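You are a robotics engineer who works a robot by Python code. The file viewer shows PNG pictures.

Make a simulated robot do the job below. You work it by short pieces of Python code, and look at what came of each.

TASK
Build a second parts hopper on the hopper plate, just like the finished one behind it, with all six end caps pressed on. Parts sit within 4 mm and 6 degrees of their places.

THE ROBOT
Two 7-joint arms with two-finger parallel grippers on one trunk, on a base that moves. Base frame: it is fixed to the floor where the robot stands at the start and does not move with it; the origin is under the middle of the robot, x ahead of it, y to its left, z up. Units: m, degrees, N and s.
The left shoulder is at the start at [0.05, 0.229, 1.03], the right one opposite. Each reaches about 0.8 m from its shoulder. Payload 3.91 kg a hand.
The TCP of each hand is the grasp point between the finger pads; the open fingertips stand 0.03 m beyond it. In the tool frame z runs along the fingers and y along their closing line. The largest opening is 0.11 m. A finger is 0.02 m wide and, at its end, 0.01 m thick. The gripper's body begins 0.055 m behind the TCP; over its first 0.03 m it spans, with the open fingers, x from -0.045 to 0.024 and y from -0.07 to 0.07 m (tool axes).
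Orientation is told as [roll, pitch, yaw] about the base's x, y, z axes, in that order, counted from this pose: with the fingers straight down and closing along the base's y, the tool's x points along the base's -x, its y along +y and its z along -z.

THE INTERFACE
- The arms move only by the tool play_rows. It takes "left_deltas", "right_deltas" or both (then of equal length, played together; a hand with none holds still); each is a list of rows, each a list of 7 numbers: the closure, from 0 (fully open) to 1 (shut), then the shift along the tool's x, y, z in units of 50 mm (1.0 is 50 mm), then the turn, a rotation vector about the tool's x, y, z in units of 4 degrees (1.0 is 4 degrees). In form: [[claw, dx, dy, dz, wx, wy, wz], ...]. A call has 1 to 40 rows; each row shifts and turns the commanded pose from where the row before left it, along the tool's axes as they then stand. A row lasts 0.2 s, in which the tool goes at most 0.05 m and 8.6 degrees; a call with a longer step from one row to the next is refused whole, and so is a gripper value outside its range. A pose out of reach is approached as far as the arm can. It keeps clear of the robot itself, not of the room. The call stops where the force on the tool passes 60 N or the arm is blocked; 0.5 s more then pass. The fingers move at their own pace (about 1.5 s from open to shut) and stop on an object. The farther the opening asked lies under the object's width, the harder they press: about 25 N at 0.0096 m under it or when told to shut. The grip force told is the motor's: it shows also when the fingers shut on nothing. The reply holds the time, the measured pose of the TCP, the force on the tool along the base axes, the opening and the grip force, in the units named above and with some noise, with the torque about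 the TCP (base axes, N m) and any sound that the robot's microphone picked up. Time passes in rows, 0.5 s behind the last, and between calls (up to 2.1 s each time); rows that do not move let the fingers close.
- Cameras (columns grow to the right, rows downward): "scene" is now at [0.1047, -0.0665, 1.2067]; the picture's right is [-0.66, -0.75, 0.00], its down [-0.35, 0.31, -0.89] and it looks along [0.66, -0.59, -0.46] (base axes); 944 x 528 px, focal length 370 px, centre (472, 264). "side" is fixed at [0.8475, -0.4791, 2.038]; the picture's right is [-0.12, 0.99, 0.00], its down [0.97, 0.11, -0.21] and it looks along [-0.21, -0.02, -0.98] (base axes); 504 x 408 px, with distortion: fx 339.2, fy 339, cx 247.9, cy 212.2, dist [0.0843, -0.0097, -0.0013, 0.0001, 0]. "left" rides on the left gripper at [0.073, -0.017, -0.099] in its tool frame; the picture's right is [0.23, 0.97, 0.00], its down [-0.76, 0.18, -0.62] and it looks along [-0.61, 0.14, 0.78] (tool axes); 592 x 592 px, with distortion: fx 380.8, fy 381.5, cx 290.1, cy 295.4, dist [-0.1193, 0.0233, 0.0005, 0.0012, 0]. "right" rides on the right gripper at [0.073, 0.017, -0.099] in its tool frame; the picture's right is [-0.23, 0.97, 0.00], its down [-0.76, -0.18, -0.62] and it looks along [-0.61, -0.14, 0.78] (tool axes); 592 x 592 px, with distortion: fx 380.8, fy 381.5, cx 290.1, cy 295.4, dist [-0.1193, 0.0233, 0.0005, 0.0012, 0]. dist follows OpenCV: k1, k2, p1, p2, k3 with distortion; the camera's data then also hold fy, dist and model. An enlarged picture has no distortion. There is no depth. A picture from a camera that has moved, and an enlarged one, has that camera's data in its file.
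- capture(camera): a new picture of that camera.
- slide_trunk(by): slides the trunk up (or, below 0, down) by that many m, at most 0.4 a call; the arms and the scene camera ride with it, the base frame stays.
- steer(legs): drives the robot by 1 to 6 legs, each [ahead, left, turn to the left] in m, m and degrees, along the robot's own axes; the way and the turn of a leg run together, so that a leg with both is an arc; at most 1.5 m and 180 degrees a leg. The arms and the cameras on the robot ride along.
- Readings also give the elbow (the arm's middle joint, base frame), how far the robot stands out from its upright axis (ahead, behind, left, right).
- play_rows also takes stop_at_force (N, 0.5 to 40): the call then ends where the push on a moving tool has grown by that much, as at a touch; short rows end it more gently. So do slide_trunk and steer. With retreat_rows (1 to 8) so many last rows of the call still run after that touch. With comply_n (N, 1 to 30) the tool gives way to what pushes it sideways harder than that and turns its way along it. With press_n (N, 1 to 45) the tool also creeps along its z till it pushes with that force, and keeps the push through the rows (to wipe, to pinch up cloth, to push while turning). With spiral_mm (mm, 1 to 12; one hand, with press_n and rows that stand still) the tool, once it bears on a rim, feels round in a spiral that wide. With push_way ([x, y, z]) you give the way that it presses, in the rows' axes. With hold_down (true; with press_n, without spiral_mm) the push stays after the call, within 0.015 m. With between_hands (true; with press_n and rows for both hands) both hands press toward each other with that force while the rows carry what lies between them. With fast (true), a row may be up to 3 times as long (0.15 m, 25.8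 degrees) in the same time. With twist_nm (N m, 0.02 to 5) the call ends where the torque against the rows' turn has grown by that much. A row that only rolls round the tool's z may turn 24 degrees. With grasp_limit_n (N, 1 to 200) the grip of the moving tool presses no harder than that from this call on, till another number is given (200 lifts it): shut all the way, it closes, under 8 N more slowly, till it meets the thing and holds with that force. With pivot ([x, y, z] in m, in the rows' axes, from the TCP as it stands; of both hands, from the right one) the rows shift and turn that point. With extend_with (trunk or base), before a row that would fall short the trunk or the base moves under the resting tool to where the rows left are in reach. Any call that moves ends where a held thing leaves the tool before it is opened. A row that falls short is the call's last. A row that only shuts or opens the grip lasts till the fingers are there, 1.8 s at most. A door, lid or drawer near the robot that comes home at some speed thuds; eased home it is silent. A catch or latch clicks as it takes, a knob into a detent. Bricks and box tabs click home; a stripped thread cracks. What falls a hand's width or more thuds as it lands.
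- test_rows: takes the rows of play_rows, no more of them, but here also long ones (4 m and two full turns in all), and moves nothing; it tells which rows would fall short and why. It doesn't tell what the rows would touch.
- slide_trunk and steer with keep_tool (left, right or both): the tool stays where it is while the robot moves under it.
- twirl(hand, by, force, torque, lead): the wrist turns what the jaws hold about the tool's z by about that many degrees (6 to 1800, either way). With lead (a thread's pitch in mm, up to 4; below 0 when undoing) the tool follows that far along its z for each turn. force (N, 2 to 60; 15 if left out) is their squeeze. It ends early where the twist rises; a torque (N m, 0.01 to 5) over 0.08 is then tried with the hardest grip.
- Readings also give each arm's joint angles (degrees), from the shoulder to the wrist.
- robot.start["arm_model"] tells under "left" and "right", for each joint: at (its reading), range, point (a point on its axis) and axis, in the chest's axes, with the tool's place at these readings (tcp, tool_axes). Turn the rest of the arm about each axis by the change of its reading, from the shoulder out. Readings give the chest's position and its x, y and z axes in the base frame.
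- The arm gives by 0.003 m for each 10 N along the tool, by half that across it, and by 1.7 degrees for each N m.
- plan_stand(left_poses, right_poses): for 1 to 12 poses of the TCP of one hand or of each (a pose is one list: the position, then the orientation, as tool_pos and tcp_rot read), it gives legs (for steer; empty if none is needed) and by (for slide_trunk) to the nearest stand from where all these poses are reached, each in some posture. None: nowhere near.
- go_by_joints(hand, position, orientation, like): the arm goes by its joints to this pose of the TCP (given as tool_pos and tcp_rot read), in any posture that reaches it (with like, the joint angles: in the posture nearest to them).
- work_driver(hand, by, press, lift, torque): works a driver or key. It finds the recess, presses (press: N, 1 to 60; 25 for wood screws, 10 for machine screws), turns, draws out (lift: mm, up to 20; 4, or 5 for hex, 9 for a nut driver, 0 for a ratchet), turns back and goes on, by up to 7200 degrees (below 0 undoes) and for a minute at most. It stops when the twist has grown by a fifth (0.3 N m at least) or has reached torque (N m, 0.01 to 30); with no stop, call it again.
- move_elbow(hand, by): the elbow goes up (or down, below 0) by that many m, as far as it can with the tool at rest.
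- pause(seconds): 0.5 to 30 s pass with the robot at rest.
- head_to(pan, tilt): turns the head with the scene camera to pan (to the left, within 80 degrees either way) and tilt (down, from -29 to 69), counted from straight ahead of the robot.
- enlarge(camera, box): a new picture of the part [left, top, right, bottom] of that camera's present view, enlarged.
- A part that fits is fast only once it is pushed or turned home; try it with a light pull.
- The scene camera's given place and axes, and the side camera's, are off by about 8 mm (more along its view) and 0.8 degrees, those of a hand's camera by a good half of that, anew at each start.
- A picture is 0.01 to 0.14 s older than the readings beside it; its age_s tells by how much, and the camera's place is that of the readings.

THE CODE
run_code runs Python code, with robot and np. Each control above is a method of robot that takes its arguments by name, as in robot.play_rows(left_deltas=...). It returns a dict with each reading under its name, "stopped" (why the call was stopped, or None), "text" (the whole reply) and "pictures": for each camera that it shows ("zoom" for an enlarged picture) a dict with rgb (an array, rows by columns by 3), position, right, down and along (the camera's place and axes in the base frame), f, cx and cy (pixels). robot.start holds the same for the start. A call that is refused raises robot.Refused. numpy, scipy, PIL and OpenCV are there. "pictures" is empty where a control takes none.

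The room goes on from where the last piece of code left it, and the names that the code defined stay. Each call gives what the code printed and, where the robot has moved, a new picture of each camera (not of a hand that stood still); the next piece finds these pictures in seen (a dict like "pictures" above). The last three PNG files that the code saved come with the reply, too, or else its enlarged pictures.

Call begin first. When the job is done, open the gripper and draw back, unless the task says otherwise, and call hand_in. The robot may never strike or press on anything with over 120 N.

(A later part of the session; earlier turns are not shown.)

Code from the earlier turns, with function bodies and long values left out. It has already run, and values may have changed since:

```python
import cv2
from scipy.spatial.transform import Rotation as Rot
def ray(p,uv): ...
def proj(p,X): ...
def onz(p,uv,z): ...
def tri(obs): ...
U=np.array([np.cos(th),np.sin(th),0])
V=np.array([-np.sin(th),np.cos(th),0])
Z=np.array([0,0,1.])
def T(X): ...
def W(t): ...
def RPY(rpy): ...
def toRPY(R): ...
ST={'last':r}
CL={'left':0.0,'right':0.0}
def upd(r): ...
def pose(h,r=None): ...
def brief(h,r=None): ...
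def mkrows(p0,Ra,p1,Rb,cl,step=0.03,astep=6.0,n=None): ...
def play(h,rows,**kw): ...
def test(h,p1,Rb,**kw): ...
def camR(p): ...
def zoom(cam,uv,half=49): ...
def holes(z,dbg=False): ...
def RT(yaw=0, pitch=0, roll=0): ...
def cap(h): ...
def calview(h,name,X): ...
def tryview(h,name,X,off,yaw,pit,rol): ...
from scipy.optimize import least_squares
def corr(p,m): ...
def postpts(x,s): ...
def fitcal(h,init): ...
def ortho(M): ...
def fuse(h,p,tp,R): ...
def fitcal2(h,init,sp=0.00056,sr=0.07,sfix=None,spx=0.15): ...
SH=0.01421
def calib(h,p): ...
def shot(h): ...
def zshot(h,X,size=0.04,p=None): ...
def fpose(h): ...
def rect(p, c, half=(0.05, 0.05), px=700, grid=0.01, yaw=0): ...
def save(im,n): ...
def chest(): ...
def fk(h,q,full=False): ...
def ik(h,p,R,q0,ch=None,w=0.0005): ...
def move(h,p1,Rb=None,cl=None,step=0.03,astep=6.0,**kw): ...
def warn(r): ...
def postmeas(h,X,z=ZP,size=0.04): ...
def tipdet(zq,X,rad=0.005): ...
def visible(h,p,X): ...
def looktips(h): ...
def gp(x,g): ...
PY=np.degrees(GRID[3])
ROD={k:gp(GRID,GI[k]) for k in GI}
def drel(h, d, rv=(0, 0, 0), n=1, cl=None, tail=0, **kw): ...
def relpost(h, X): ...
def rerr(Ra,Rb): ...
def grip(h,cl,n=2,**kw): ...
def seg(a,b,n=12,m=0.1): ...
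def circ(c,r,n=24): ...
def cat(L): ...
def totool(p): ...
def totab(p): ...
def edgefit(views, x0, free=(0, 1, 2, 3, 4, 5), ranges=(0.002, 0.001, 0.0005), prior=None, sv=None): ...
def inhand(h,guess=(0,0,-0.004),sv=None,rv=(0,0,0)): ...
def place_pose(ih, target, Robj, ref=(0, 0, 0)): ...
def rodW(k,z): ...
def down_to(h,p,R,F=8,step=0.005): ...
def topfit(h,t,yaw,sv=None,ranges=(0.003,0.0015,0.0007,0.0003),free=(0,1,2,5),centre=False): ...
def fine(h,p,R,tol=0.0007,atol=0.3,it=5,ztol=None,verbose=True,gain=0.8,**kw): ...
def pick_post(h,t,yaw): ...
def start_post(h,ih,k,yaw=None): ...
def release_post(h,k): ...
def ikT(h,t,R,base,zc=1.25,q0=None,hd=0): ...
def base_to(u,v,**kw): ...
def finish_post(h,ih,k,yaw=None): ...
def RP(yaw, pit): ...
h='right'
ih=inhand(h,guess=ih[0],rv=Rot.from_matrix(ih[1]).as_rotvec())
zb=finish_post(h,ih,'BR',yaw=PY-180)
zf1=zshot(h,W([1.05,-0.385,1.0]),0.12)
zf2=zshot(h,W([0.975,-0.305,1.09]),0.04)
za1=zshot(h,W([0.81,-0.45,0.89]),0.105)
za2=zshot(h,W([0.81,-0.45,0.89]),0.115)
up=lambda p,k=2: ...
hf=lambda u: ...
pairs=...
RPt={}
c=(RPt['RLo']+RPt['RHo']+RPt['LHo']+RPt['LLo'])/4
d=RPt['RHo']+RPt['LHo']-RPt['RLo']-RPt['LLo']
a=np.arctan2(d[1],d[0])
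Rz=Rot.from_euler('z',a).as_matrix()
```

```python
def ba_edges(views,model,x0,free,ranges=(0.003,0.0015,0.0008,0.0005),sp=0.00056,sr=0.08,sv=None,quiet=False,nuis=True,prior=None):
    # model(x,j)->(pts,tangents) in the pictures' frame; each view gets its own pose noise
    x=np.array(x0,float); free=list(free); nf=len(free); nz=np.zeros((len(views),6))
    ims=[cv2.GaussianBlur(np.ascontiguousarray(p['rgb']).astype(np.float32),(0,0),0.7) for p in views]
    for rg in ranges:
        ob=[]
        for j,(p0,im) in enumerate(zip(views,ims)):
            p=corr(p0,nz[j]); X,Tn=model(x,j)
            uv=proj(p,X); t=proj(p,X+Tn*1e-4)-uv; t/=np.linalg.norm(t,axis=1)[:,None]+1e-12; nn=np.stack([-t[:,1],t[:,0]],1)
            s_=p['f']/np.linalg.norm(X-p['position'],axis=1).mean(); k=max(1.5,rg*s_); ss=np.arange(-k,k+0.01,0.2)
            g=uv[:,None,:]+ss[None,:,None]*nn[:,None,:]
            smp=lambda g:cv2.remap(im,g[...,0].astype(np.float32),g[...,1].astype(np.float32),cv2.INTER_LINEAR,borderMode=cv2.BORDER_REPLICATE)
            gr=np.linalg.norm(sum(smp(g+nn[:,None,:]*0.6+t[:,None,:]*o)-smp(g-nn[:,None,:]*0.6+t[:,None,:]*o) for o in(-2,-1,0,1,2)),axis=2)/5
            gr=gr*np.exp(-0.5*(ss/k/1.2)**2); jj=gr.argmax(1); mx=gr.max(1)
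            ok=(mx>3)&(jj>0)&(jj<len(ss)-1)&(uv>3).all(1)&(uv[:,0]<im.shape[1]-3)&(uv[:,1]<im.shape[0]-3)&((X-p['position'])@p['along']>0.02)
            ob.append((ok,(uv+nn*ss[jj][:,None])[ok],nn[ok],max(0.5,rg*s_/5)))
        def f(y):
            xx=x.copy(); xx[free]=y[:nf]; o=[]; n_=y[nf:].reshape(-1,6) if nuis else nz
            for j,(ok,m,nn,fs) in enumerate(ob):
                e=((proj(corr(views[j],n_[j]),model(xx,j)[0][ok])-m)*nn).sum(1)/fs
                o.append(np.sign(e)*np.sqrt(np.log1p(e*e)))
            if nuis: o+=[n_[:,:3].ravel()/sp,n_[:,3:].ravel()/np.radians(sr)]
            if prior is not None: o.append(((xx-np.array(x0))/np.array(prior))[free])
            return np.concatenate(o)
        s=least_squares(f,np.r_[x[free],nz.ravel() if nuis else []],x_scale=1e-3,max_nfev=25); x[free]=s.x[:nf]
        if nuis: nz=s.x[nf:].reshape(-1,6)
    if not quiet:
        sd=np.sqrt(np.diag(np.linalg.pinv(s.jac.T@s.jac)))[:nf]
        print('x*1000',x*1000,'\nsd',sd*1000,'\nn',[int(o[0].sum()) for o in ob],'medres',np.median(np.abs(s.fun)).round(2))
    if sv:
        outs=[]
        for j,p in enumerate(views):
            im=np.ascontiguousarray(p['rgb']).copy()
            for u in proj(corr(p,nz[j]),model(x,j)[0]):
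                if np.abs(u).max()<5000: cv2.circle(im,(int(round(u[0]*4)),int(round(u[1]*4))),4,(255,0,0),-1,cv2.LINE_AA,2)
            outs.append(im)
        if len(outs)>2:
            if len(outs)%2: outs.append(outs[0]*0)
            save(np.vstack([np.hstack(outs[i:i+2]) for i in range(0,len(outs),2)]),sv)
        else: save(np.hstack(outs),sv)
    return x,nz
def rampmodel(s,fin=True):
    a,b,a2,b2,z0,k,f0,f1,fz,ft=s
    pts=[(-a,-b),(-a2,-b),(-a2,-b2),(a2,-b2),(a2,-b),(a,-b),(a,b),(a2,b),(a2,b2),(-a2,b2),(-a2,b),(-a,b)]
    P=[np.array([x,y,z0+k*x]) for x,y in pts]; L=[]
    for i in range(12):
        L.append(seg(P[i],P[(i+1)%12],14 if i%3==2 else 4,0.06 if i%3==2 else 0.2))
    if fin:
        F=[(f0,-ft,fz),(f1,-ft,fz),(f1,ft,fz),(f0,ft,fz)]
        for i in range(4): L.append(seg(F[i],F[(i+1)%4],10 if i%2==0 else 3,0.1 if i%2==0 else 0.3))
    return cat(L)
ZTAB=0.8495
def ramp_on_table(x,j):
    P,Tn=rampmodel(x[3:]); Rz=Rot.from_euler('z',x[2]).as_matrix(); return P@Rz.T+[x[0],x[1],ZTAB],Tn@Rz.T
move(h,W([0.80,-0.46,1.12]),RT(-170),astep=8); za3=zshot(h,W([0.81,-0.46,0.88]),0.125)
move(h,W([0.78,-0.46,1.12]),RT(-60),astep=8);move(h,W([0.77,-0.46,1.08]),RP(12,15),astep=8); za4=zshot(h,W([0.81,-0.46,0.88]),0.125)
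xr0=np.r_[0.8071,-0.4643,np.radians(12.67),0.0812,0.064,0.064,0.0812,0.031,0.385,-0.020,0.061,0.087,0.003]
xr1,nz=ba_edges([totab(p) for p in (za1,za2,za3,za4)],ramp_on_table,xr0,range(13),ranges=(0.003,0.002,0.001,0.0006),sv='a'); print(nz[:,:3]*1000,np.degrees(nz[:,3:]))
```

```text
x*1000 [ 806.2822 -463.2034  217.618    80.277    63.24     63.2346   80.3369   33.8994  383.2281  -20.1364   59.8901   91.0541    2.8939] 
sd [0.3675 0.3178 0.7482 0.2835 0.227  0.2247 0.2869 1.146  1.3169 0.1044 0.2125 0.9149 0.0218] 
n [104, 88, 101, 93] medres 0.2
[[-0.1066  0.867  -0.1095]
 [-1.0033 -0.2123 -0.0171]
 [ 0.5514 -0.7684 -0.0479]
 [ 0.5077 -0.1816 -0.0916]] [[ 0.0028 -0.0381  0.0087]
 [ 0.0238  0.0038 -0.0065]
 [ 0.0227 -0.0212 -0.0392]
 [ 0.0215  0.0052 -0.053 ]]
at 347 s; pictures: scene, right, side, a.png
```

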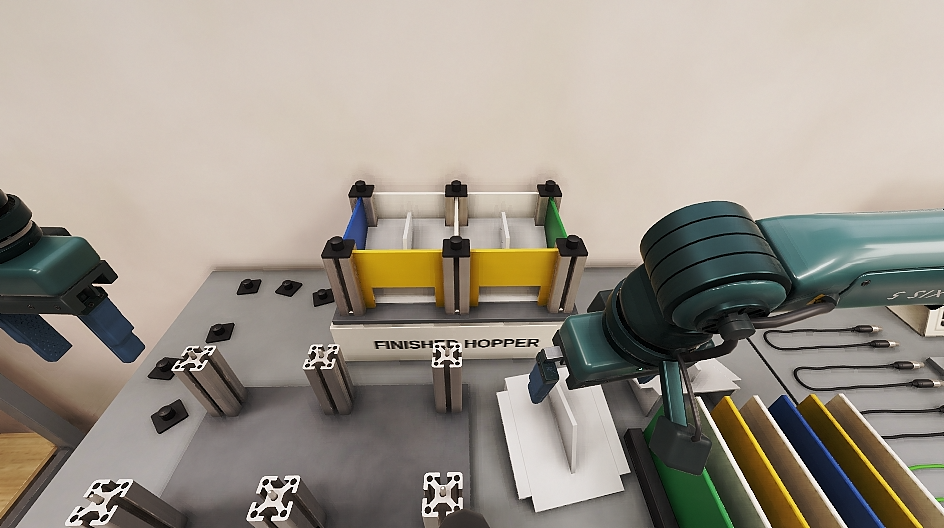

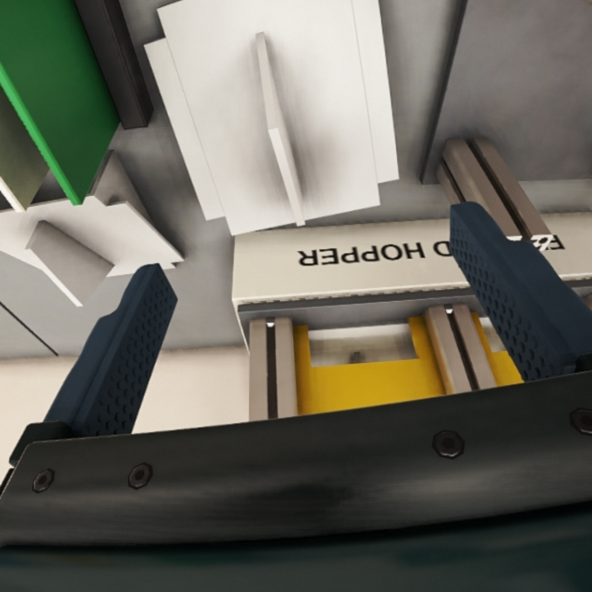

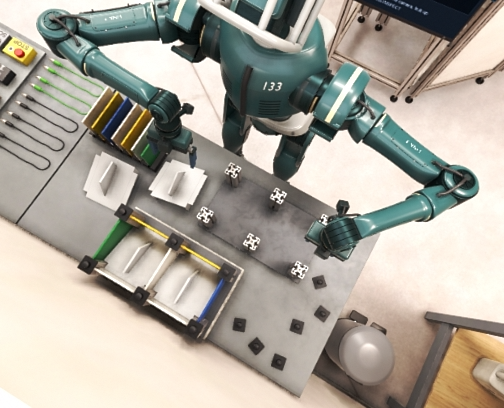

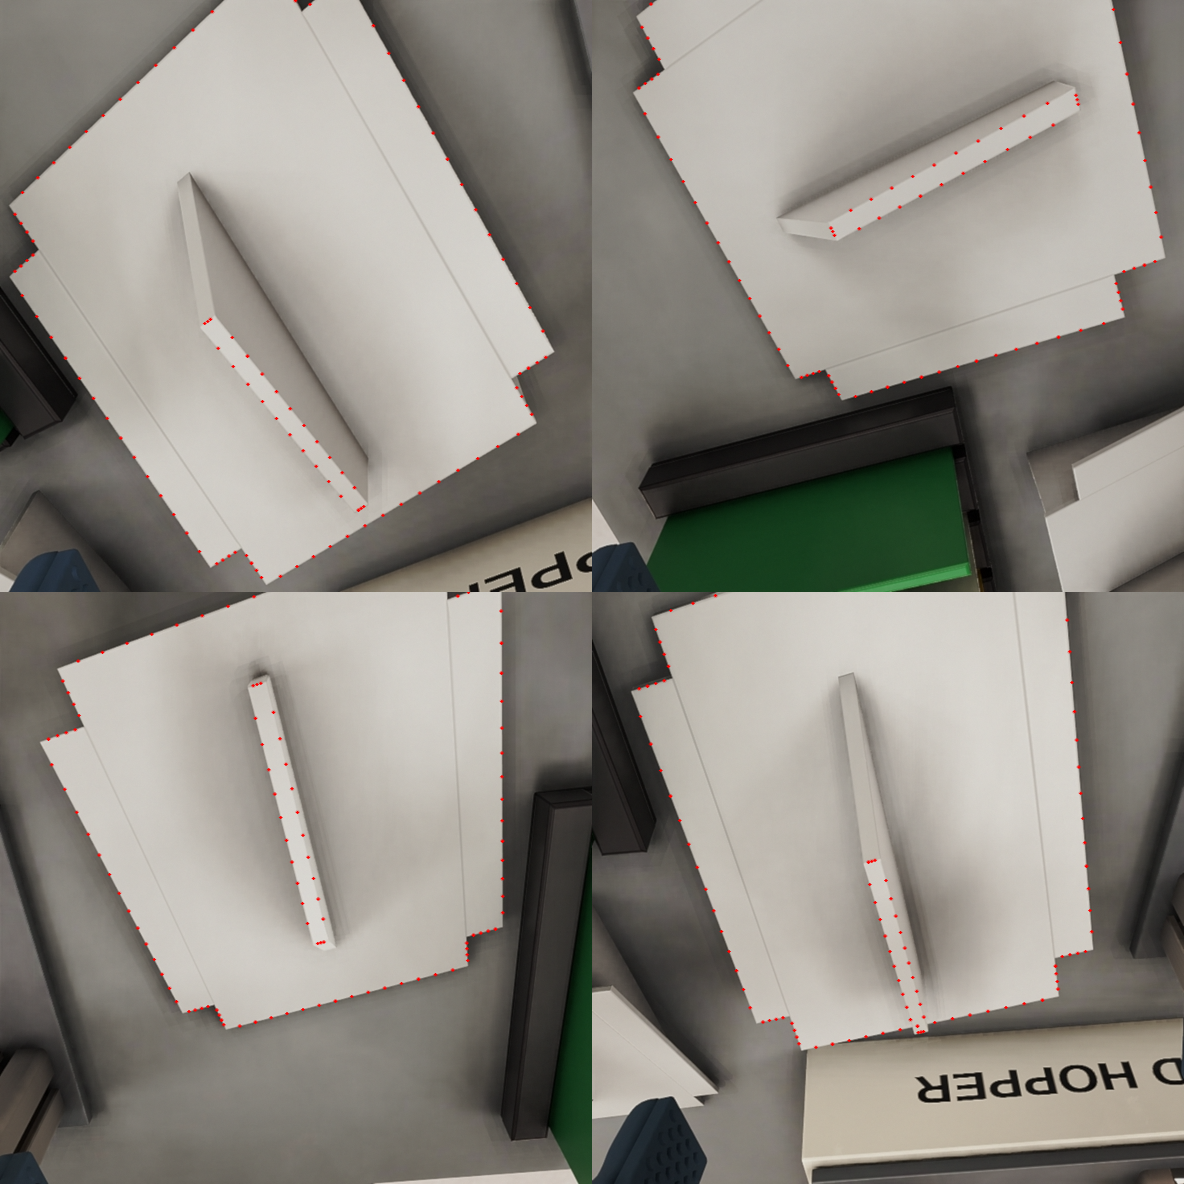

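```python
RS=xr1[3:].copy()
KEYS=['FL','FM','FR','BL','BM','BR']
HM=cat([circ(c,0.00332,12) for c in postpts(np.zeros(4),SH)[1:]])
ZPT=0.9815
POST={k:np.r_[ROD[k],np.radians(PY)] for k in KEYS}
def postedges(x3,z=ZPT):
    Rz=Rot.from_euler('z',x3[2]).as_matrix(); return HM[0]@Rz.T+[x3[0],x3[1],z],HM[1]@Rz.T
def occl(h,p,X):
    # True where the gripper hides X (table coords), by a box model in tool axes
    tm,Rm=p['tool']; Xw=np.atleast_2d(X)@np.stack([U,V,Z]); Xt=(Xw-tm)@Rm; c=Rm.T@(p['position']-tm)
    w=ST['last'][h+'_gripper_width']/2
    boxes=[((-0.045,-0.075,-0.2),(0.026,0.075,-0.053))]
    for s in(1,-1):
        y=sorted([s*(w-0.002),s*(w+0.021)]); boxes.append(((-0.013,y[0],-0.06),(0.013,y[1],0.032)))
    hid=np.zeros(len(Xt),bool); d=Xt-c
    for lo,hi in boxes:
        t1=(np.array(lo)-c)/d; t2=(np.array(hi)-c)/d; a=np.minimum(t1,t2).max(1); b=np.maximum(t1,t2).min(1)
        hid|=(a<b)&(a<1)&(b>0)
    uv=proj(p,Xw); rr=(Xw-p['position']); cosang=rr@p['along']/np.linalg.norm(rr,axis=1)
    return hid|(uv<8).any(1)|(uv>584).any(1)|(cosang<0.62)
def postviews(h,keys=KEYS,maxd=0.34):
    p=shot(h); out=[]
    for k in keys:
        P,_=postedges(POST[k])
        if occl(h,p,P).mean()<0.1 and np.linalg.norm(W(P.mean(0))-p['position'])<maxd:
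            out.append((k,totab(zshot(h,W(P.mean(0)),0.03,p))))
    return out
PV=[]
for hh_,t,y in [('right',(0.70,-0.24,1.10),0),('right',(0.78,-0.30,1.10),-90),('right',(0.84,-0.22,1.10),-178),('right',(0.72,-0.30,1.14),-40),('right',(0.80,-0.40,1.12),0),
              ('left',(0.70,-0.06,1.10),0),('left',(0.78,0.03,1.10),90),('left',(0.84,-0.05,1.10),178),('left',(0.72,0.03,1.14),40),('left',(0.78,0.10,1.12),0)]:
    if hh_=='right' and t==(0.70,-0.24,1.10): move('left',W([0.78,0.06,1.12]),RT(0))
    if hh_=='left' and t==(0.70,-0.06,1.10): move('right',W([0.80,-0.46,1.12]),RT(12))
    move(hh_,W(t),RT(y),astep=8); v=postviews(hh_); print(hh_,t,y,[k for k,_ in v]); PV.append(v)
```

```text
right (0.7, -0.24, 1.1) 0 ['FM', 'FR', 'BR']
right (0.78, -0.3, 1.1) -90 ['FR', 'BR']
right (0.84, -0.22, 1.1) -178 ['FM', 'FR', 'BM', 'BR']
right (0.72, -0.3, 1.14) -40 ['FR']
right (0.8, -0.4, 1.12) 0 []
left (0.7, -0.06, 1.1) 0 ['FL', 'FM']
left (0.78, 0.03, 1.1) 90 ['FL', 'BL']
left (0.84, -0.05, 1.1) 178 ['BL', 'BM']
left (0.72, 0.03, 1.14) 40 ['FL']
left (0.78, 0.1, 1.12) 0 []
at 374 s; pictures: scene, right, left, side, 680_zoom.png, 681_zoom.png, 684_zoom.png
```

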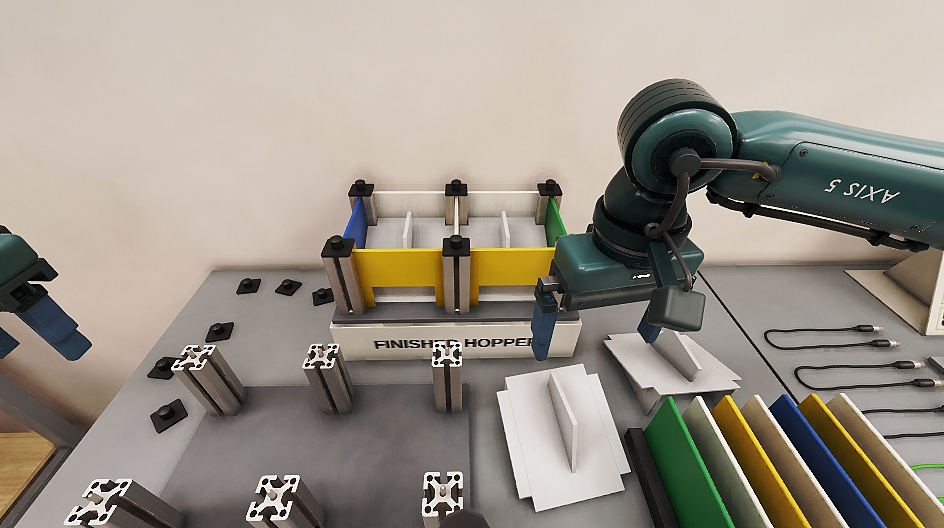

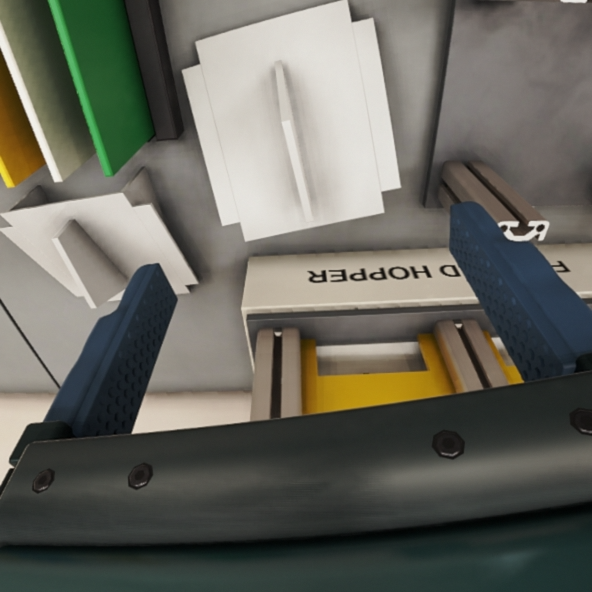

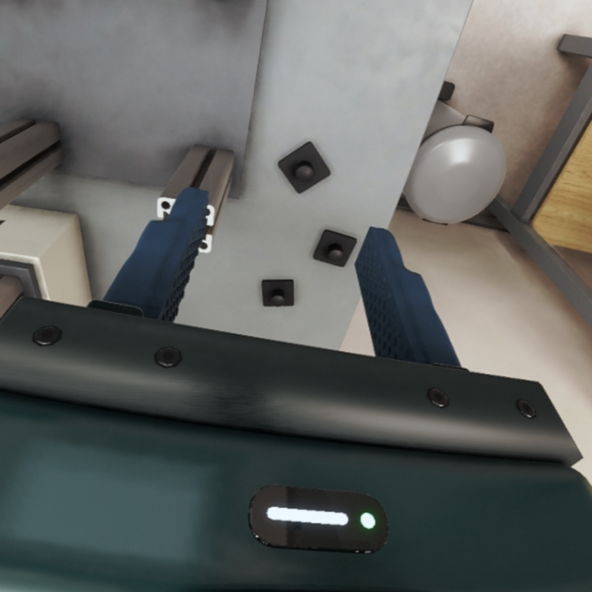

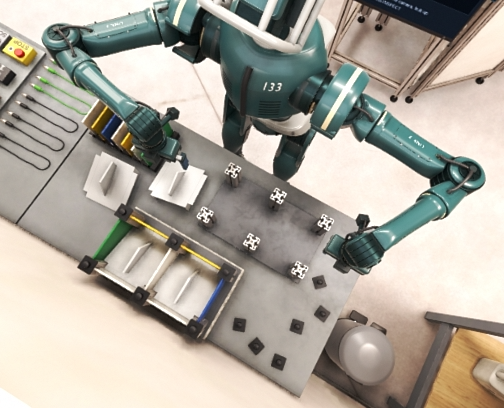

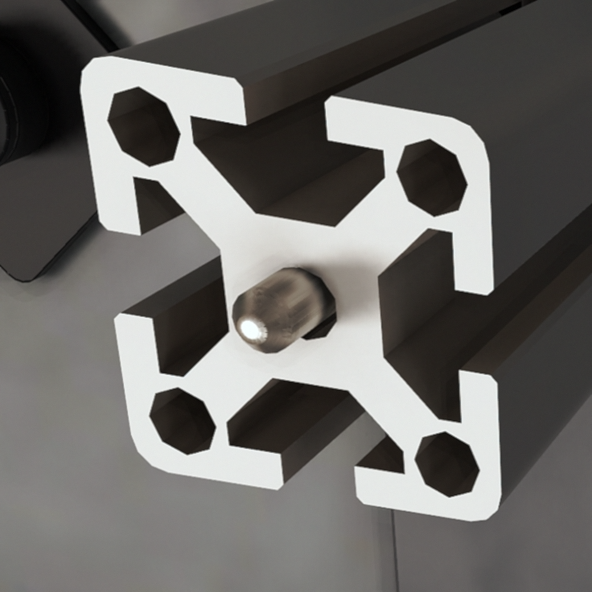

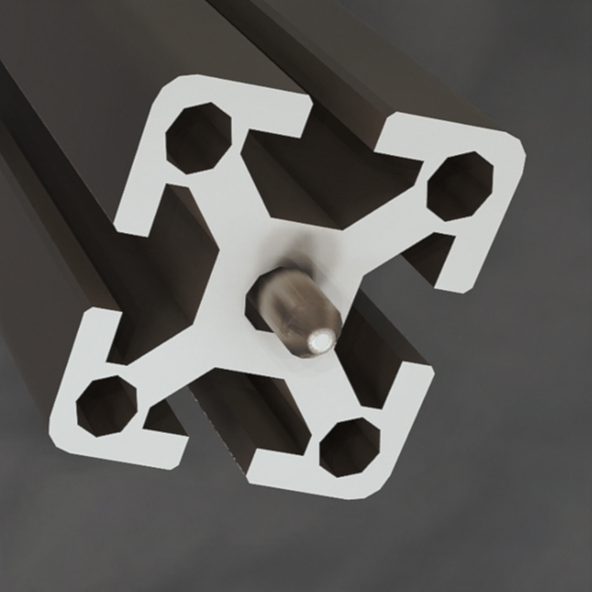

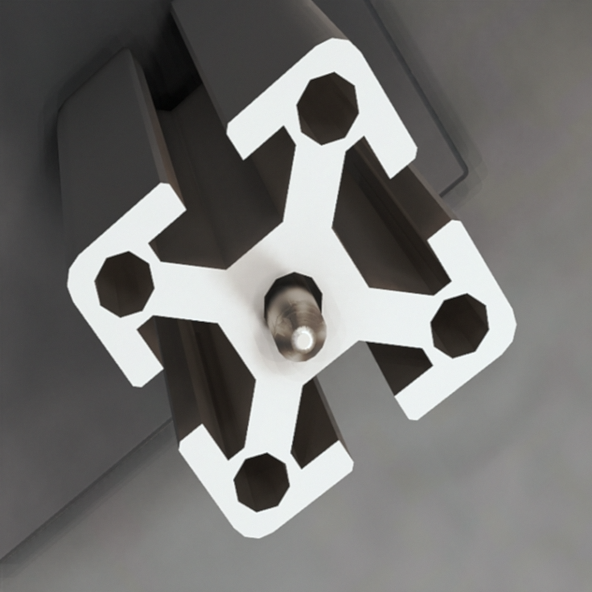

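```python
HM24=cat([circ(c,0.00332,24) for c in postpts(np.zeros(4),SH)[1:]])
def holepix(p,x3):
    x,e,fr=edgefit([(p,HM24)],np.r_[x3[0],x3[1],ZPT,0,0,x3[2]],free=(0,1,2,5),ranges=(0.0025,0.0015,0.0007,0.0003))
    return proj(p,postpts(np.r_[x[:3],x[5]],SH)[1:]),e,fr
POBS=[]
for v in PV:
    g=[]
    for k,p in v:
        uv,e,fr=holepix(p,POST[k])
        if fr>0.55: g.append((k,{a:b for a,b in p.items() if a!='rgb'},uv))
        else: print('skip',k,e,fr)
    if g: POBS.append(g)
def f(y):
    o=[]
    for j,g in enumerate(POBS):
        nz=y[19+6*j:25+6*j]; o+=[nz[:3]/0.00056,nz[3:]/np.radians(0.08)]
        for k,p,uv in g:
            i=KEYS.index(k); x=y[3*i:3*i+3]
            o.append((proj(corr(p,nz),postpts(np.r_[x[:2],y[18],x[2]],SH)[1:])-uv).ravel()/0.4)
    return np.concatenate(o)
s=least_squares(f,np.r_[np.concatenate([POST[k] for k in KEYS]),ZPT,np.zeros(6*len(POBS))],x_scale=1e-3)
for i,k in enumerate(KEYS):
    POST[k]=s.x[3*i:3*i+3].copy(); print(k,POST[k][:2],np.degrees(POST[k][2]).round(2),(POST[k][:2]-ROD[k])*1000)
print(s.x[18],s.fun.std()); print(s.x[19:].reshape(-1,6)[:,:3]*1000)
for a,b in [('FL','FM'),('FM','FR'),('BL','BM'),('BM','BR'),('FL','BL'),('FM','BM'),('FR','BR')]:
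    d=POST[b][:2]-POST[a][:2]; print(a,b,np.linalg.norm(d).round(4),(np.degrees(np.arctan2(d[1],d[0]))%90).round(2))
```

```text
FL [0.6808 0.0334] 1.74 [-0.3971  0.5106]
FM [ 0.6867 -0.1366] 1.83 [-0.3021 -0.1547]
FR [ 0.6923 -0.3056] 1.82 [-0.4625  0.2103]
BL [0.8508 0.0392] 2.07 [0.3045 0.5384]
BM [ 0.8565 -0.1297] 1.71 [0.1729 0.9172]
BR [ 0.8625 -0.2998] 1.76 [0.3916 0.2402]
0.9814939865249022 0.28960642173610923
[[-0.4854  0.0128 -0.8165]
 [ 0.0183  0.2519 -0.2576]
 [-0.1864 -0.3539 -0.3234]
 [ 0.0087  0.0468  0.3166]
 [-0.0239 -0.2581  0.8848]
 [ 0.0696  0.2448  0.1214]
 [ 0.035   0.4258 -0.2544]
 [ 0.249  -0.2044  0.4568]]
FL FM 0.1701 1.98
FM FR 0.1691 1.9
BL BM 0.1691 1.91
BM BR 0.1701 2.02
FL BL 0.1701 1.96
FM BM 0.17 2.31
FR BR 0.1703 1.95
at 374 s; pictures: none, as the robot has not moved
```

```python
def locate(h,keys=KEYS,verbose=False):
    v=postviews(h,keys); p0=shot(h); tm,Rm=p0['tool']; g=[]
    for k,p in v:
        uv,e,fr=holepix(p,POST[k])
        if fr>0.55: g.append((k,p,uv))
    if not g: return tm,Rm
    def f(nz):
        o=[nz[:3]/0.00056,nz[3:]/np.radians(0.08)]
        for k,p,uv in g:
            x=POST[k]; e=(proj(corr(p,nz),postpts(np.r_[x[:2],ZPT,x[2]],SH)[1:])-uv)
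            o+=[e.mean(0)/1.2,(e-e.mean(0)).ravel()/0.4]
        return np.concatenate(o)
    nz=least_squares(f,np.zeros(6),x_scale=1e-3).x
    p1=corr(p0,nz); dR=camR(p1)@camR(p0).T; t2=p1['position']+dR@(tm-p0['position'])
    if verbose: print('locate',[k for k,_,_ in g],T(t2-tm)*1000)
    return t2,dR@Rm
def fine(h,p,R,tol=0.0007,atol=0.35,it=5,ztol=None,verbose=True,gain=0.85,pf=None,**kw):
    log=[]
    for i in range(it+1):
        tm,Rm=(pf or fpose)(h); e=p-tm; a=rerr(Rm,R); log.append(np.round(T(e)*1000,1).tolist()+[round(a,2)])
        if (np.hypot(e[0],e[1])<tol and abs(e[2])<(ztol or 0.0015) and a<atol) or i==it: break
        g=gain if np.linalg.norm(e)<0.003 else 1.0
        r=play(h,mkrows(tm,Rm,tm+g*e,R if a>0.15 else Rm,CL[h],step=0.02),**kw); warn(r)
        if r['stopped']: break
    if verbose: print('fine',h,str(log).replace('np.float64',''))
    return tm,Rm
def RO(yaw): return Rot.from_euler('z',yaw-25.5,degrees=True).as_matrix()   # upright object axes in the base frame
def held(h,model,t,Rp,views,free=range(6),ranges=(0.002,0.001,0.0005),sv=None,prior=(0.003,0.001,0.003,0.02,0.03,0.01),vis=None):
    P,Tn=model; masks=[]
    p=views[0]; tm,Rm=p['tool']
    m=~occl(h,shot(h),((P@Rp.T+t)@Rm.T+tm)@np.stack([U,V,Z]).T) if vis is None else vis
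    P,Tn=P[m],Tn[m]
    def md(x,j):
        Rr=Rot.from_rotvec(x[3:]).as_matrix()@Rp; return P@Rr.T+x[:3],Tn@Rr.T
    x,_=ba_edges([totool(v) for v in views],md,np.r_[t,0,0,0],free,ranges=ranges,sv=sv,nuis=False,prior=prior,quiet=True)
    print('held: shift mm',(x[:3]-t)*1000,'turn deg',np.degrees(x[3:]),'t',x[:3]*1000)
    return x[:3],Rot.from_rotvec(x[3:]).as_matrix()@Rp
def pick_ramp(h,x3,flip=False):
    yaw=np.degrees(x3[2]); O=W([x3[0],x3[1],ZTAB]); Ro=RO(yaw); Rg=RT(yaw-(180 if flip else 0))
    pg=O+Ro@[0.015,0,0.086]
    move(h,pg+[0,0,0.09],Rg,cl=0.7,astep=7)
    fine(h,pg+[0,0,0.042],Rg,tol=0.0012)
    r=move(h,pg,Rg,step=0.01,stop_at_force=6); assert not r['stopped']
    tm,Rm=fine(h,pg,Rg,tol=0.0008)
    grip(h,1.0); brief(h)
    t=Rm.T@(O-tm); Rp=Rm.T@Ro
    drel(h,(0,0,0.02),n=4,tail=2); brief(h)
    return t,Rp
ihr0=pick_ramp('right',xr1[:3])
def rampviews(h,ih):
    p=shot(h); tm,Rm=p['tool']; pt=lambda q:tm+Rm@(ih[0]+ih[1]@np.array(q))
    return [p]+[zshot(h,pt(q),0.045,p) for q in [(0.05,0.07,0.055),(0.05,-0.07,0.055),(0.0,0,0.08)]]
ihr=held('right',rampmodel(RS),*ihr0,rampviews('right',ihr0),sv='a')
```

```text
fine right [[1.2, -0.7, -45.2, (0.39)], [-1.9, -0.8, -1.8, (0.18)], [-0.3, 0.9, -0.1, (0.23)]]
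fine right [[1.1, -1.3, 1.4, (0.4)], [0.0, -0.9, -0.7, (0.43)], [-0.2, -0.0, 1.0, (0.13)]]
right T [ 0.8212 -0.4603  0.9349] rpy [0.0, 0.1, -13.1] F [0.0, 0.6, 0.2] w 0.0057 gf 24.8 stop: None J [75.7, 39.2, -96.6, 111.8, -106.3, 79.9, -117.8]
right T [ 0.8216 -0.4609  0.9561] rpy [0.0, 0.1, -13.1] F [-1.4, -0.6, -1.0] w 0.0057 gf 25.1 stop: None J [77.7, 39.8, -95.1, 113.1, -103.9, 82.0, -117.7]
held: shift mm [-0.0514  0.0037 -0.0527] turn deg [-0.0182  0.0713  0.119 ] t [15.0023  0.043  85.0157]
at 383 s; pictures: scene, right, side, a.png
```

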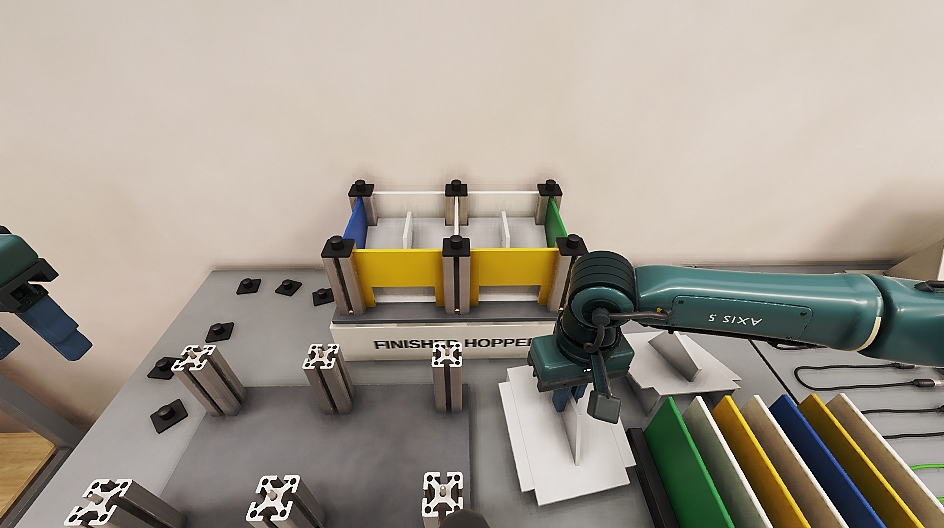

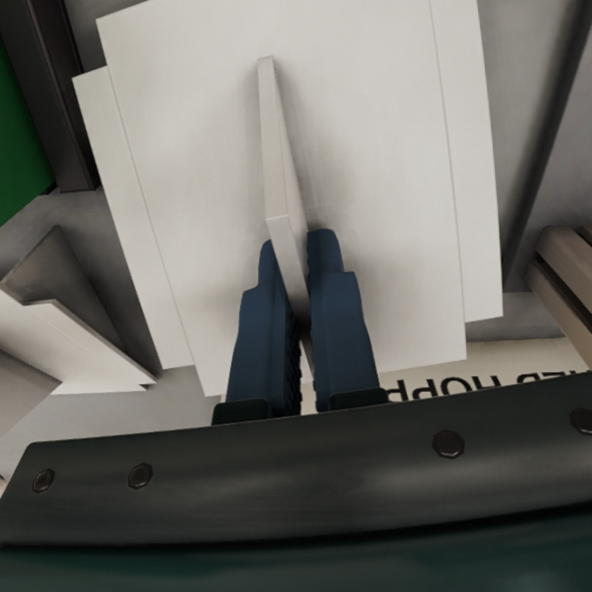

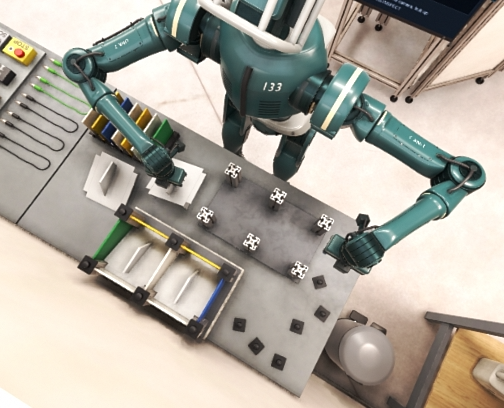

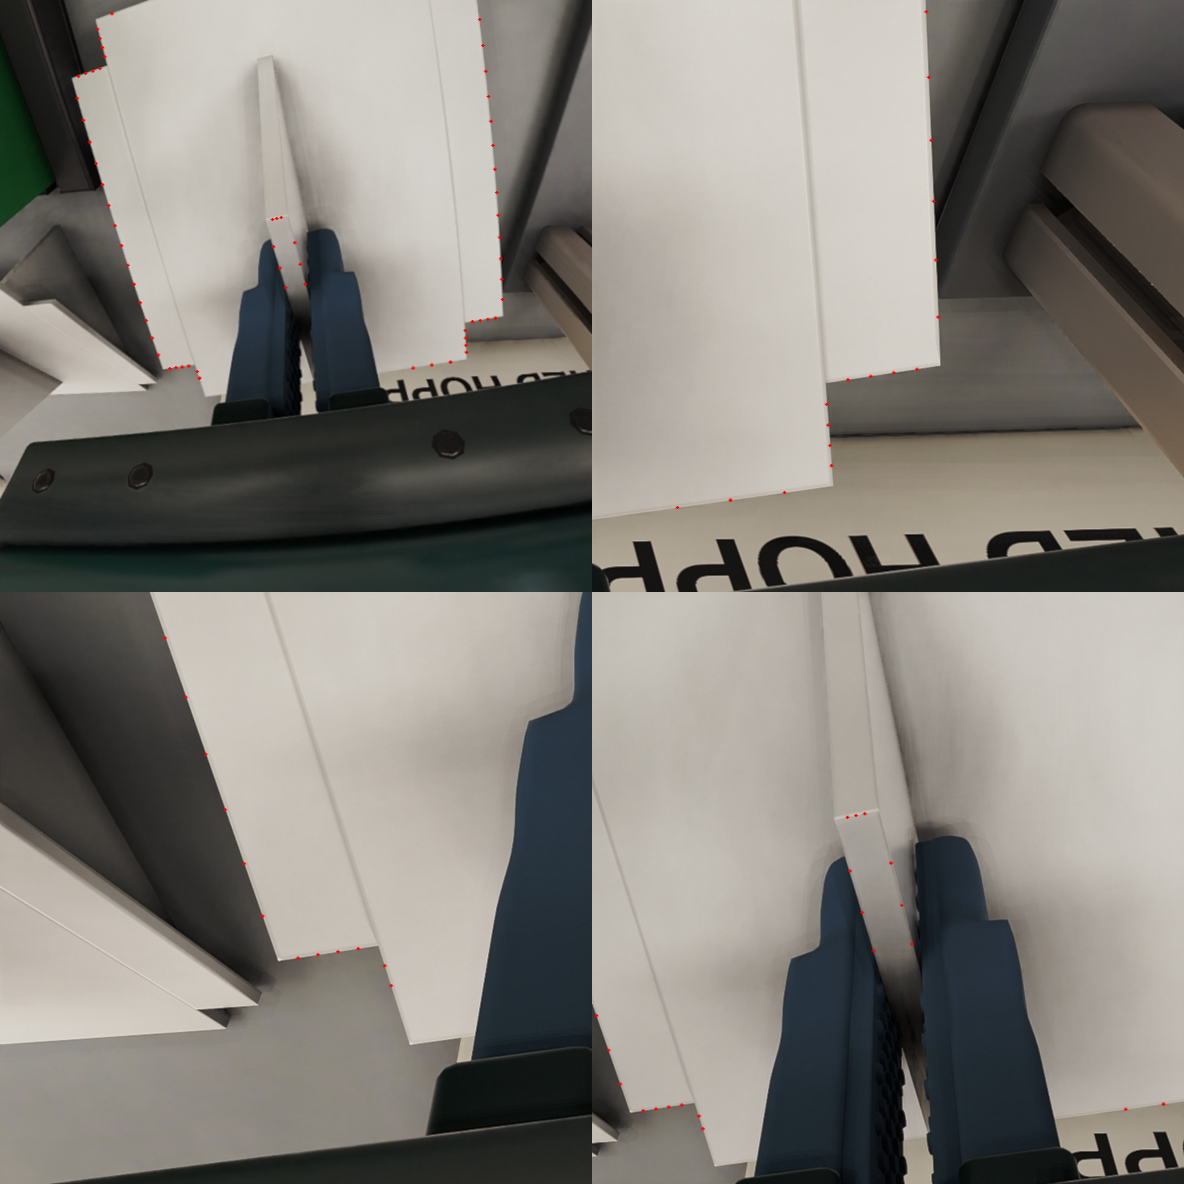

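```python
def cell(side):
    ks={'L':['FL','FM','BL','BM'],'R':['FM','FR','BM','BR']}[side]
    return np.mean([POST[k][:2] for k in ks],0)
PYP=1.98
print(cell('L'),cell('R'))
p0,_=pose(h); move(h,[p0[0],p0[1],1.11],step=0.02)
move('left',W([0.74,0.08,1.12]),RT(0))
base_to(0.40,-0.14)
cL=cell('L')
p,R=place_pose(ihr,W([*cL,1.02]),RO(PYP)); print(test(h,p,R)['text'])
move(h,p,R,step=0.02); brief(h)
ihr=held('right',rampmodel(RS),*ihr,rampviews('right',ihr))
fine(h,p,R,tol=0.0012)
p,R=place_pose(ihr,W([*cL,0.985]),RO(PYP)); down_to(h,p,R,F=4); fine(h,p,R,tol=0.0006,atol=0.3); brief(h)
move('left',W([0.77,0.15,1.06]),RP(-90,20),astep=7) if 'every' in test('left',W([0.77,0.15,1.06]),RP(-90,20))['text'] else print('no')
```

```text
[ 0.7687 -0.0484] [ 0.7745 -0.2179]
base [ 0.3996 -0.1352  1.2494] [0.3031, -0.2914, -25.3]
every row is in reach
right T [ 0.7827 -0.0457  1.1065] rpy [-0.2, 0.2, -23.2] F [0.7, 0.7, -1.5] w 0.0057 gf 24.9 stop: None J [93.3, 0.0, -85.0, 89.0, -86.7, 95.2, -92.9]
held: shift mm [-0.1032 -0.0598  0.1477] turn deg [-0.0365 -0.2331 -0.0948] t [14.899  -0.0168 85.1634]
fine right [[1.4, -3.2, 0.1, (0.36)], [-1.0, 1.5, 0.2, (0.47)], [0.4, -0.8, -0.6, (0.55)], [0.1, -0.2, 0.6, (0.21)]]
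at [ 0.7854 -0.0499  1.0709] err [-1.4558  2.1497 -0.7652] F [ 0.7999 -0.2832 -2.6   ] M [-0.0275 -0.0353  0.    ] None
fine right [[-1.5, 2.1, -0.8, (0.2)], [-0.5, 0.3, 0.4, (0.25)]]
right T [ 0.7847 -0.048   1.0708] rpy [0.0, 0.2, -23.4] F [-0.4, -0.2, -1.7] w 0.0057 gf 25.0 stop: None J [90.0, 0.9, -87.9, 89.9, -89.8, 92.2, -93.0]
no
at 394 s; pictures: scene, right, left, side, 714_zoom.png, 715_zoom.png, 716_zoom.png
```

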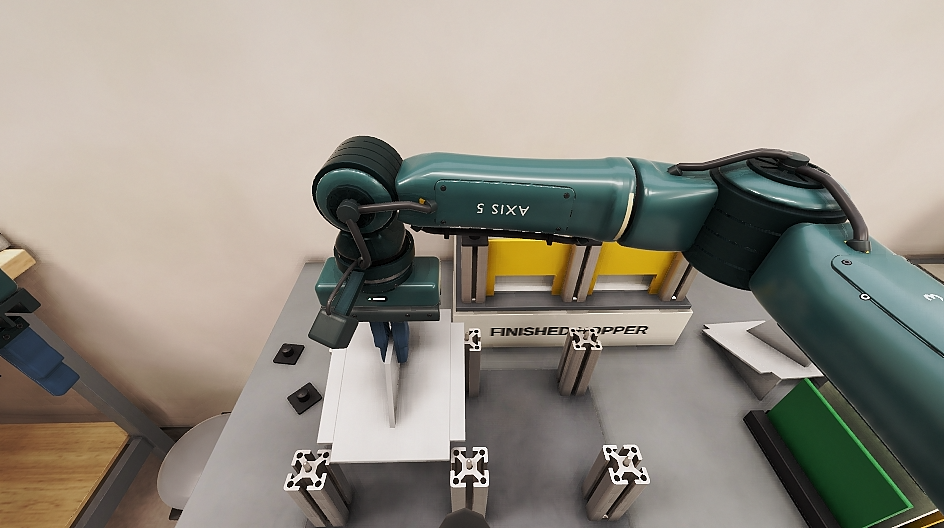

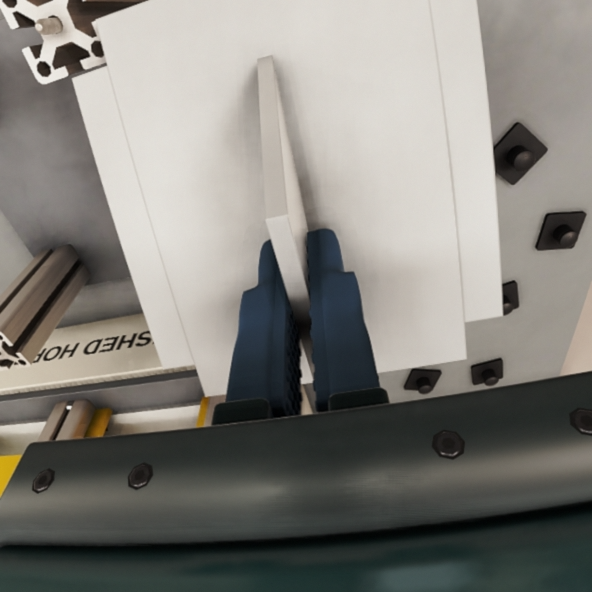

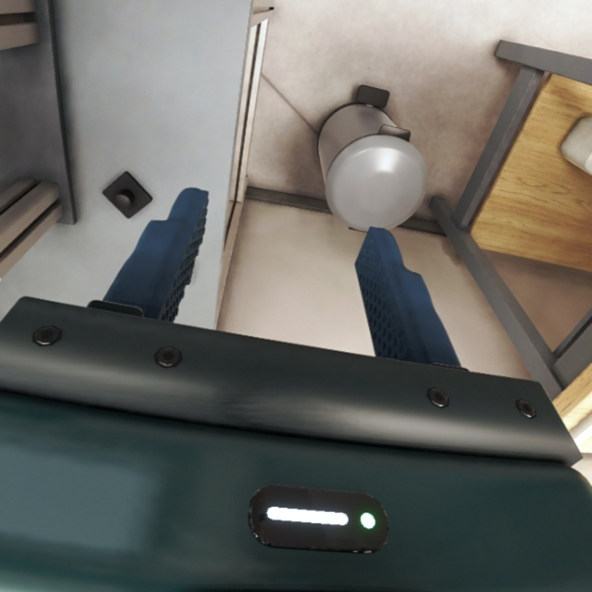

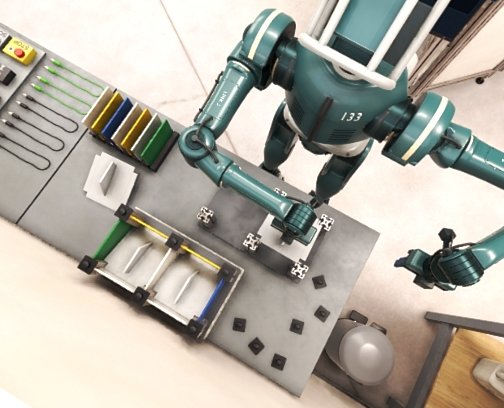

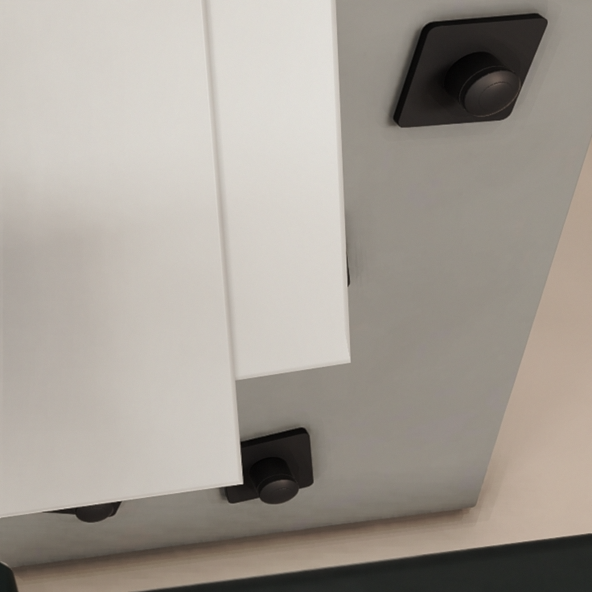

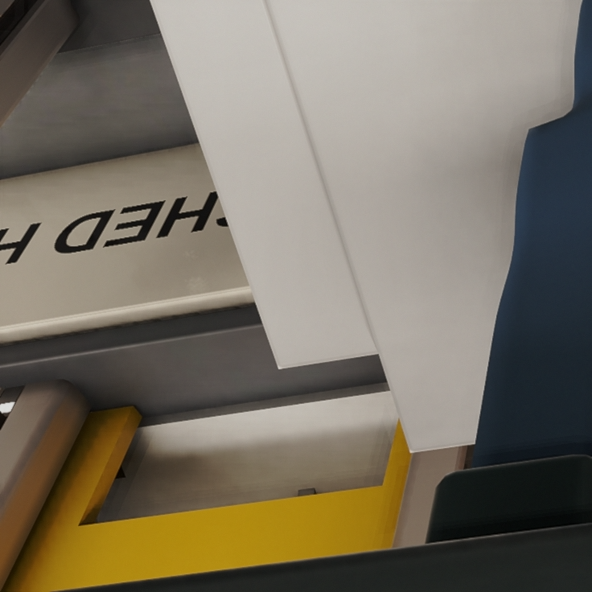

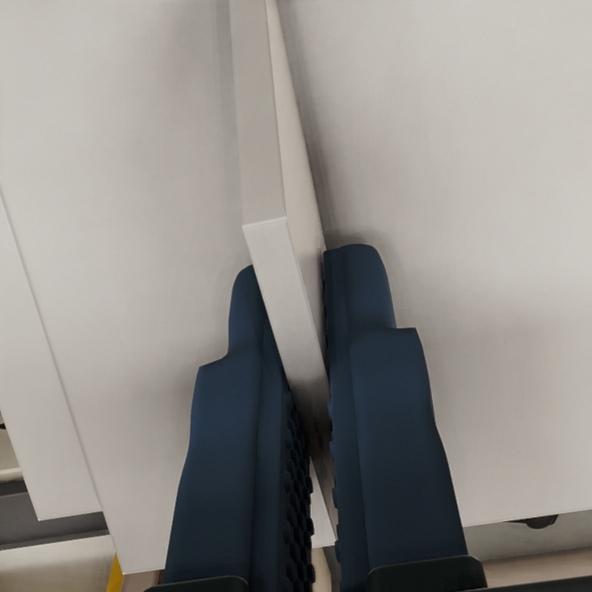

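```python
ZPL=0.8615
def lower(h,ih,c,Ro,zs,F=4,ref=(0,0,0),refine=()):
    for z in zs:
        p,R=place_pose(ih,W([*c,z]),Ro,ref); r=down_to(h,p,R,F=F,step=0.004)
        if r['stopped']: return r
        if z in refine: fine(h,p,R,tol=0.0007,it=3,stop_at_force=F)
    return r
r=lower(h,ihr,cL,RO(PYP),[0.972,0.95,0.932,0.912,0.89,0.868],refine=(0.932,))
```

```text
at [ 0.7823 -0.0479  1.0577] err [ 1.6181  0.1544 -0.6156] F [ 1.0234 -0.2874 -1.5   ] M [-0.0056 -0.058   0.07  ] None
at [ 0.7851 -0.0471  1.0345] err [-1.0983 -0.6817  0.5878] F [-0.4041 -0.0819 -0.9   ] M [ 0.0228  0.0219 -0.01  ] None
at [ 0.7831 -0.0474  1.0179] err [ 0.9011 -0.3708 -0.8202] F [ 0.4041  0.0819 -2.3   ] M [-0.0094 -0.0267 -0.06  ] None
fine right [[0.9, -0.4, -0.8, (0.41)], [0.4, 1.1, 0.3, (0.27)], [-1.3, -0.7, 0.5, (0.16)], [1.8, 0.9, -0.1, (0.23)]]
at [ 0.7855 -0.0475  0.9948] err [-1.5488 -0.2569  2.2548] F [-0.4819  0.5457 -2.    ] M [ 0.0086 -0.0181  0.    ] None
at [ 0.7847 -0.047   0.9762] err [-0.7598 -0.7483 -1.0751] F [ 0.0125  0.6707 -1.3   ] M [ 0.0086 -0.0181  0.04  ] None
at [ 0.7836 -0.0475  0.9541] err [ 0.3801 -0.2489 -1.0333] F [-0.4985 -0.3486 -2.4   ] M [ 0.0039 -0.0314  0.    ] None
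at 405 s; pictures: scene, right, side
```

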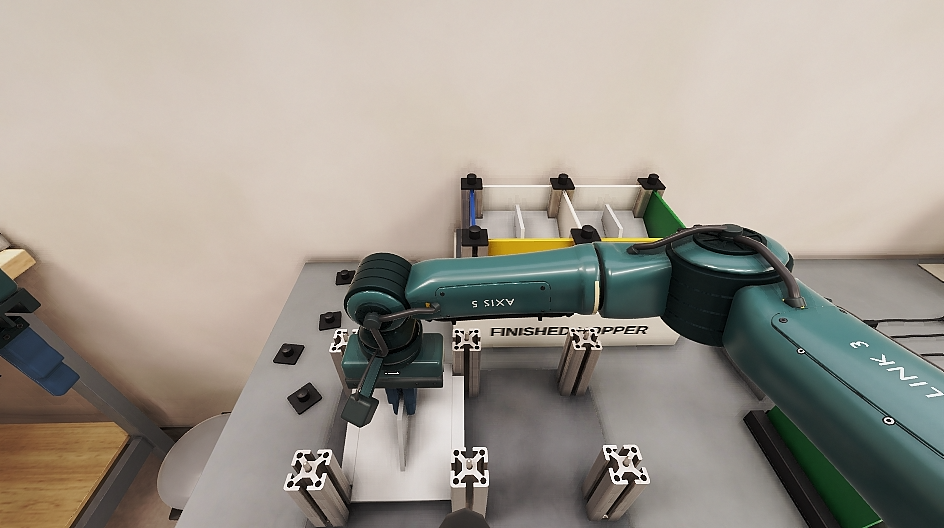

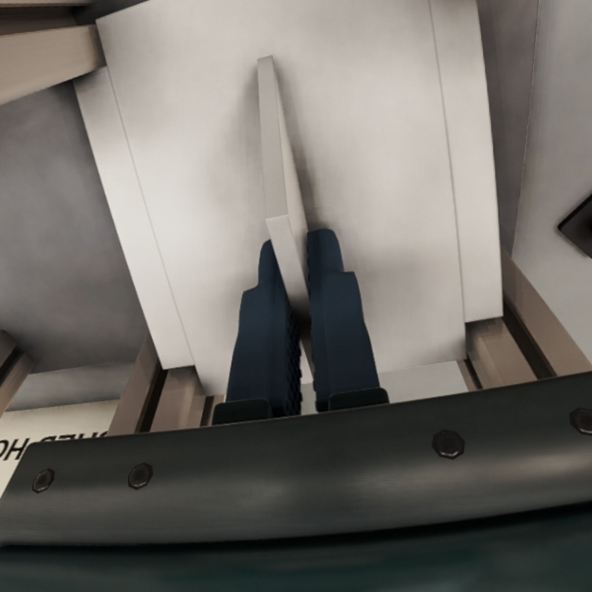

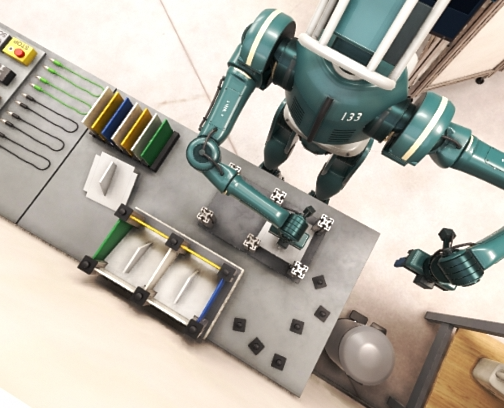

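```python
def ramp_in_cell(x,j):
    P,Tn=rampmodel(RS); Rr=Rot.from_rotvec(x[3:6]).as_matrix(); return P@Rr.T+x[:3],Tn@Rr.T
def seat_ramp(h,ih,c):
    p,R=place_pose(ih,W([*c,ZPL+0.0005]),RO(PYP))
    down_to(h,p+[0,0,0.002],R,F=4,step=0.002)
    fine(h,p,R,tol=0.0005,atol=0.3,it=8,ztol=0.001,stop_at_force=5); brief(h)
    grip(h,0.7); drel(h,(0,0,0.08),n=5)
def check_ramp(h,c,yaw=0,sv='a'):
    move(h,W([c[0]-0.02*np.cos(np.radians(yaw)),c[1]-0.02*np.sin(np.radians(yaw)),1.09]),RT(yaw),cl=0.0); grip(h,0.0)
    p=shot(h); t2,R2=locate(h,verbose=True); tm,Rm=p['tool']
    def fix(q):
        q=dict(q); dR=R2@Rm.T; q['position']=t2+dR@(q['position']-tm)
        for k in ['right','down','along']: q[k]=dR@q[k]
        return totab(q)
    v=[fix(zshot(h,W([c[0],c[1],0.89]),0.11,p))]
    x,_=ba_edges(v,ramp_in_cell,np.r_[c,ZPL,0,0,np.radians(PYP)],(0,1,2,5),ranges=(0.002,0.001,0.0005),nuis=False,sv=sv,quiet=True)
    print('ramp off mm',(x[:3]-np.r_[c,ZPL])*1000,'yaw',np.degrees(x[5])-PYP); return x
seat_ramp(h,ihr,cL)
xL=check_ramp(h,cL)
```

```text
at [ 0.7837 -0.0485  0.9497] err [ 0.2336  0.6845 -0.5622] F [ 0.7651  0.2542 -2.1   ] M [-0.0181 -0.0086 -0.04  ] None
fine right [[0.2, 0.7, -2.6, (0.58)], [1.8, -0.7, -0.3, (0.31)], [-0.2, -0.5, 0.2, (0.16)], [-0.3, -0.5, 0.1, (0.15)], [-0.2, 0.9, -0.1, (0.1)], [1.0, 1.1, 0.2, (0.18)], [-0.1, -1.5, 0.1, (0.27)], [-0.6, -1.2, 0.2, (0.27)], [-0.3, 1.5, 0.2, (0.19)]]
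right T [ 0.7845 -0.0493  0.9477] rpy [0.0, 0.2, -23.4] F [0.3, -0.2, -0.6] w 0.0057 gf 25.3 stop: None J [79.1, 0.0, -98.3, 86.1, -100.3, 81.2, -94.3]
locate ['FM', 'BM'] [-0.0284 -0.6527  0.0246]
ramp off mm [ 0.2019 -1.1919 -0.1537] yaw 0.07807081667534099
at 415 s; pictures: scene, right, side, a.png
```

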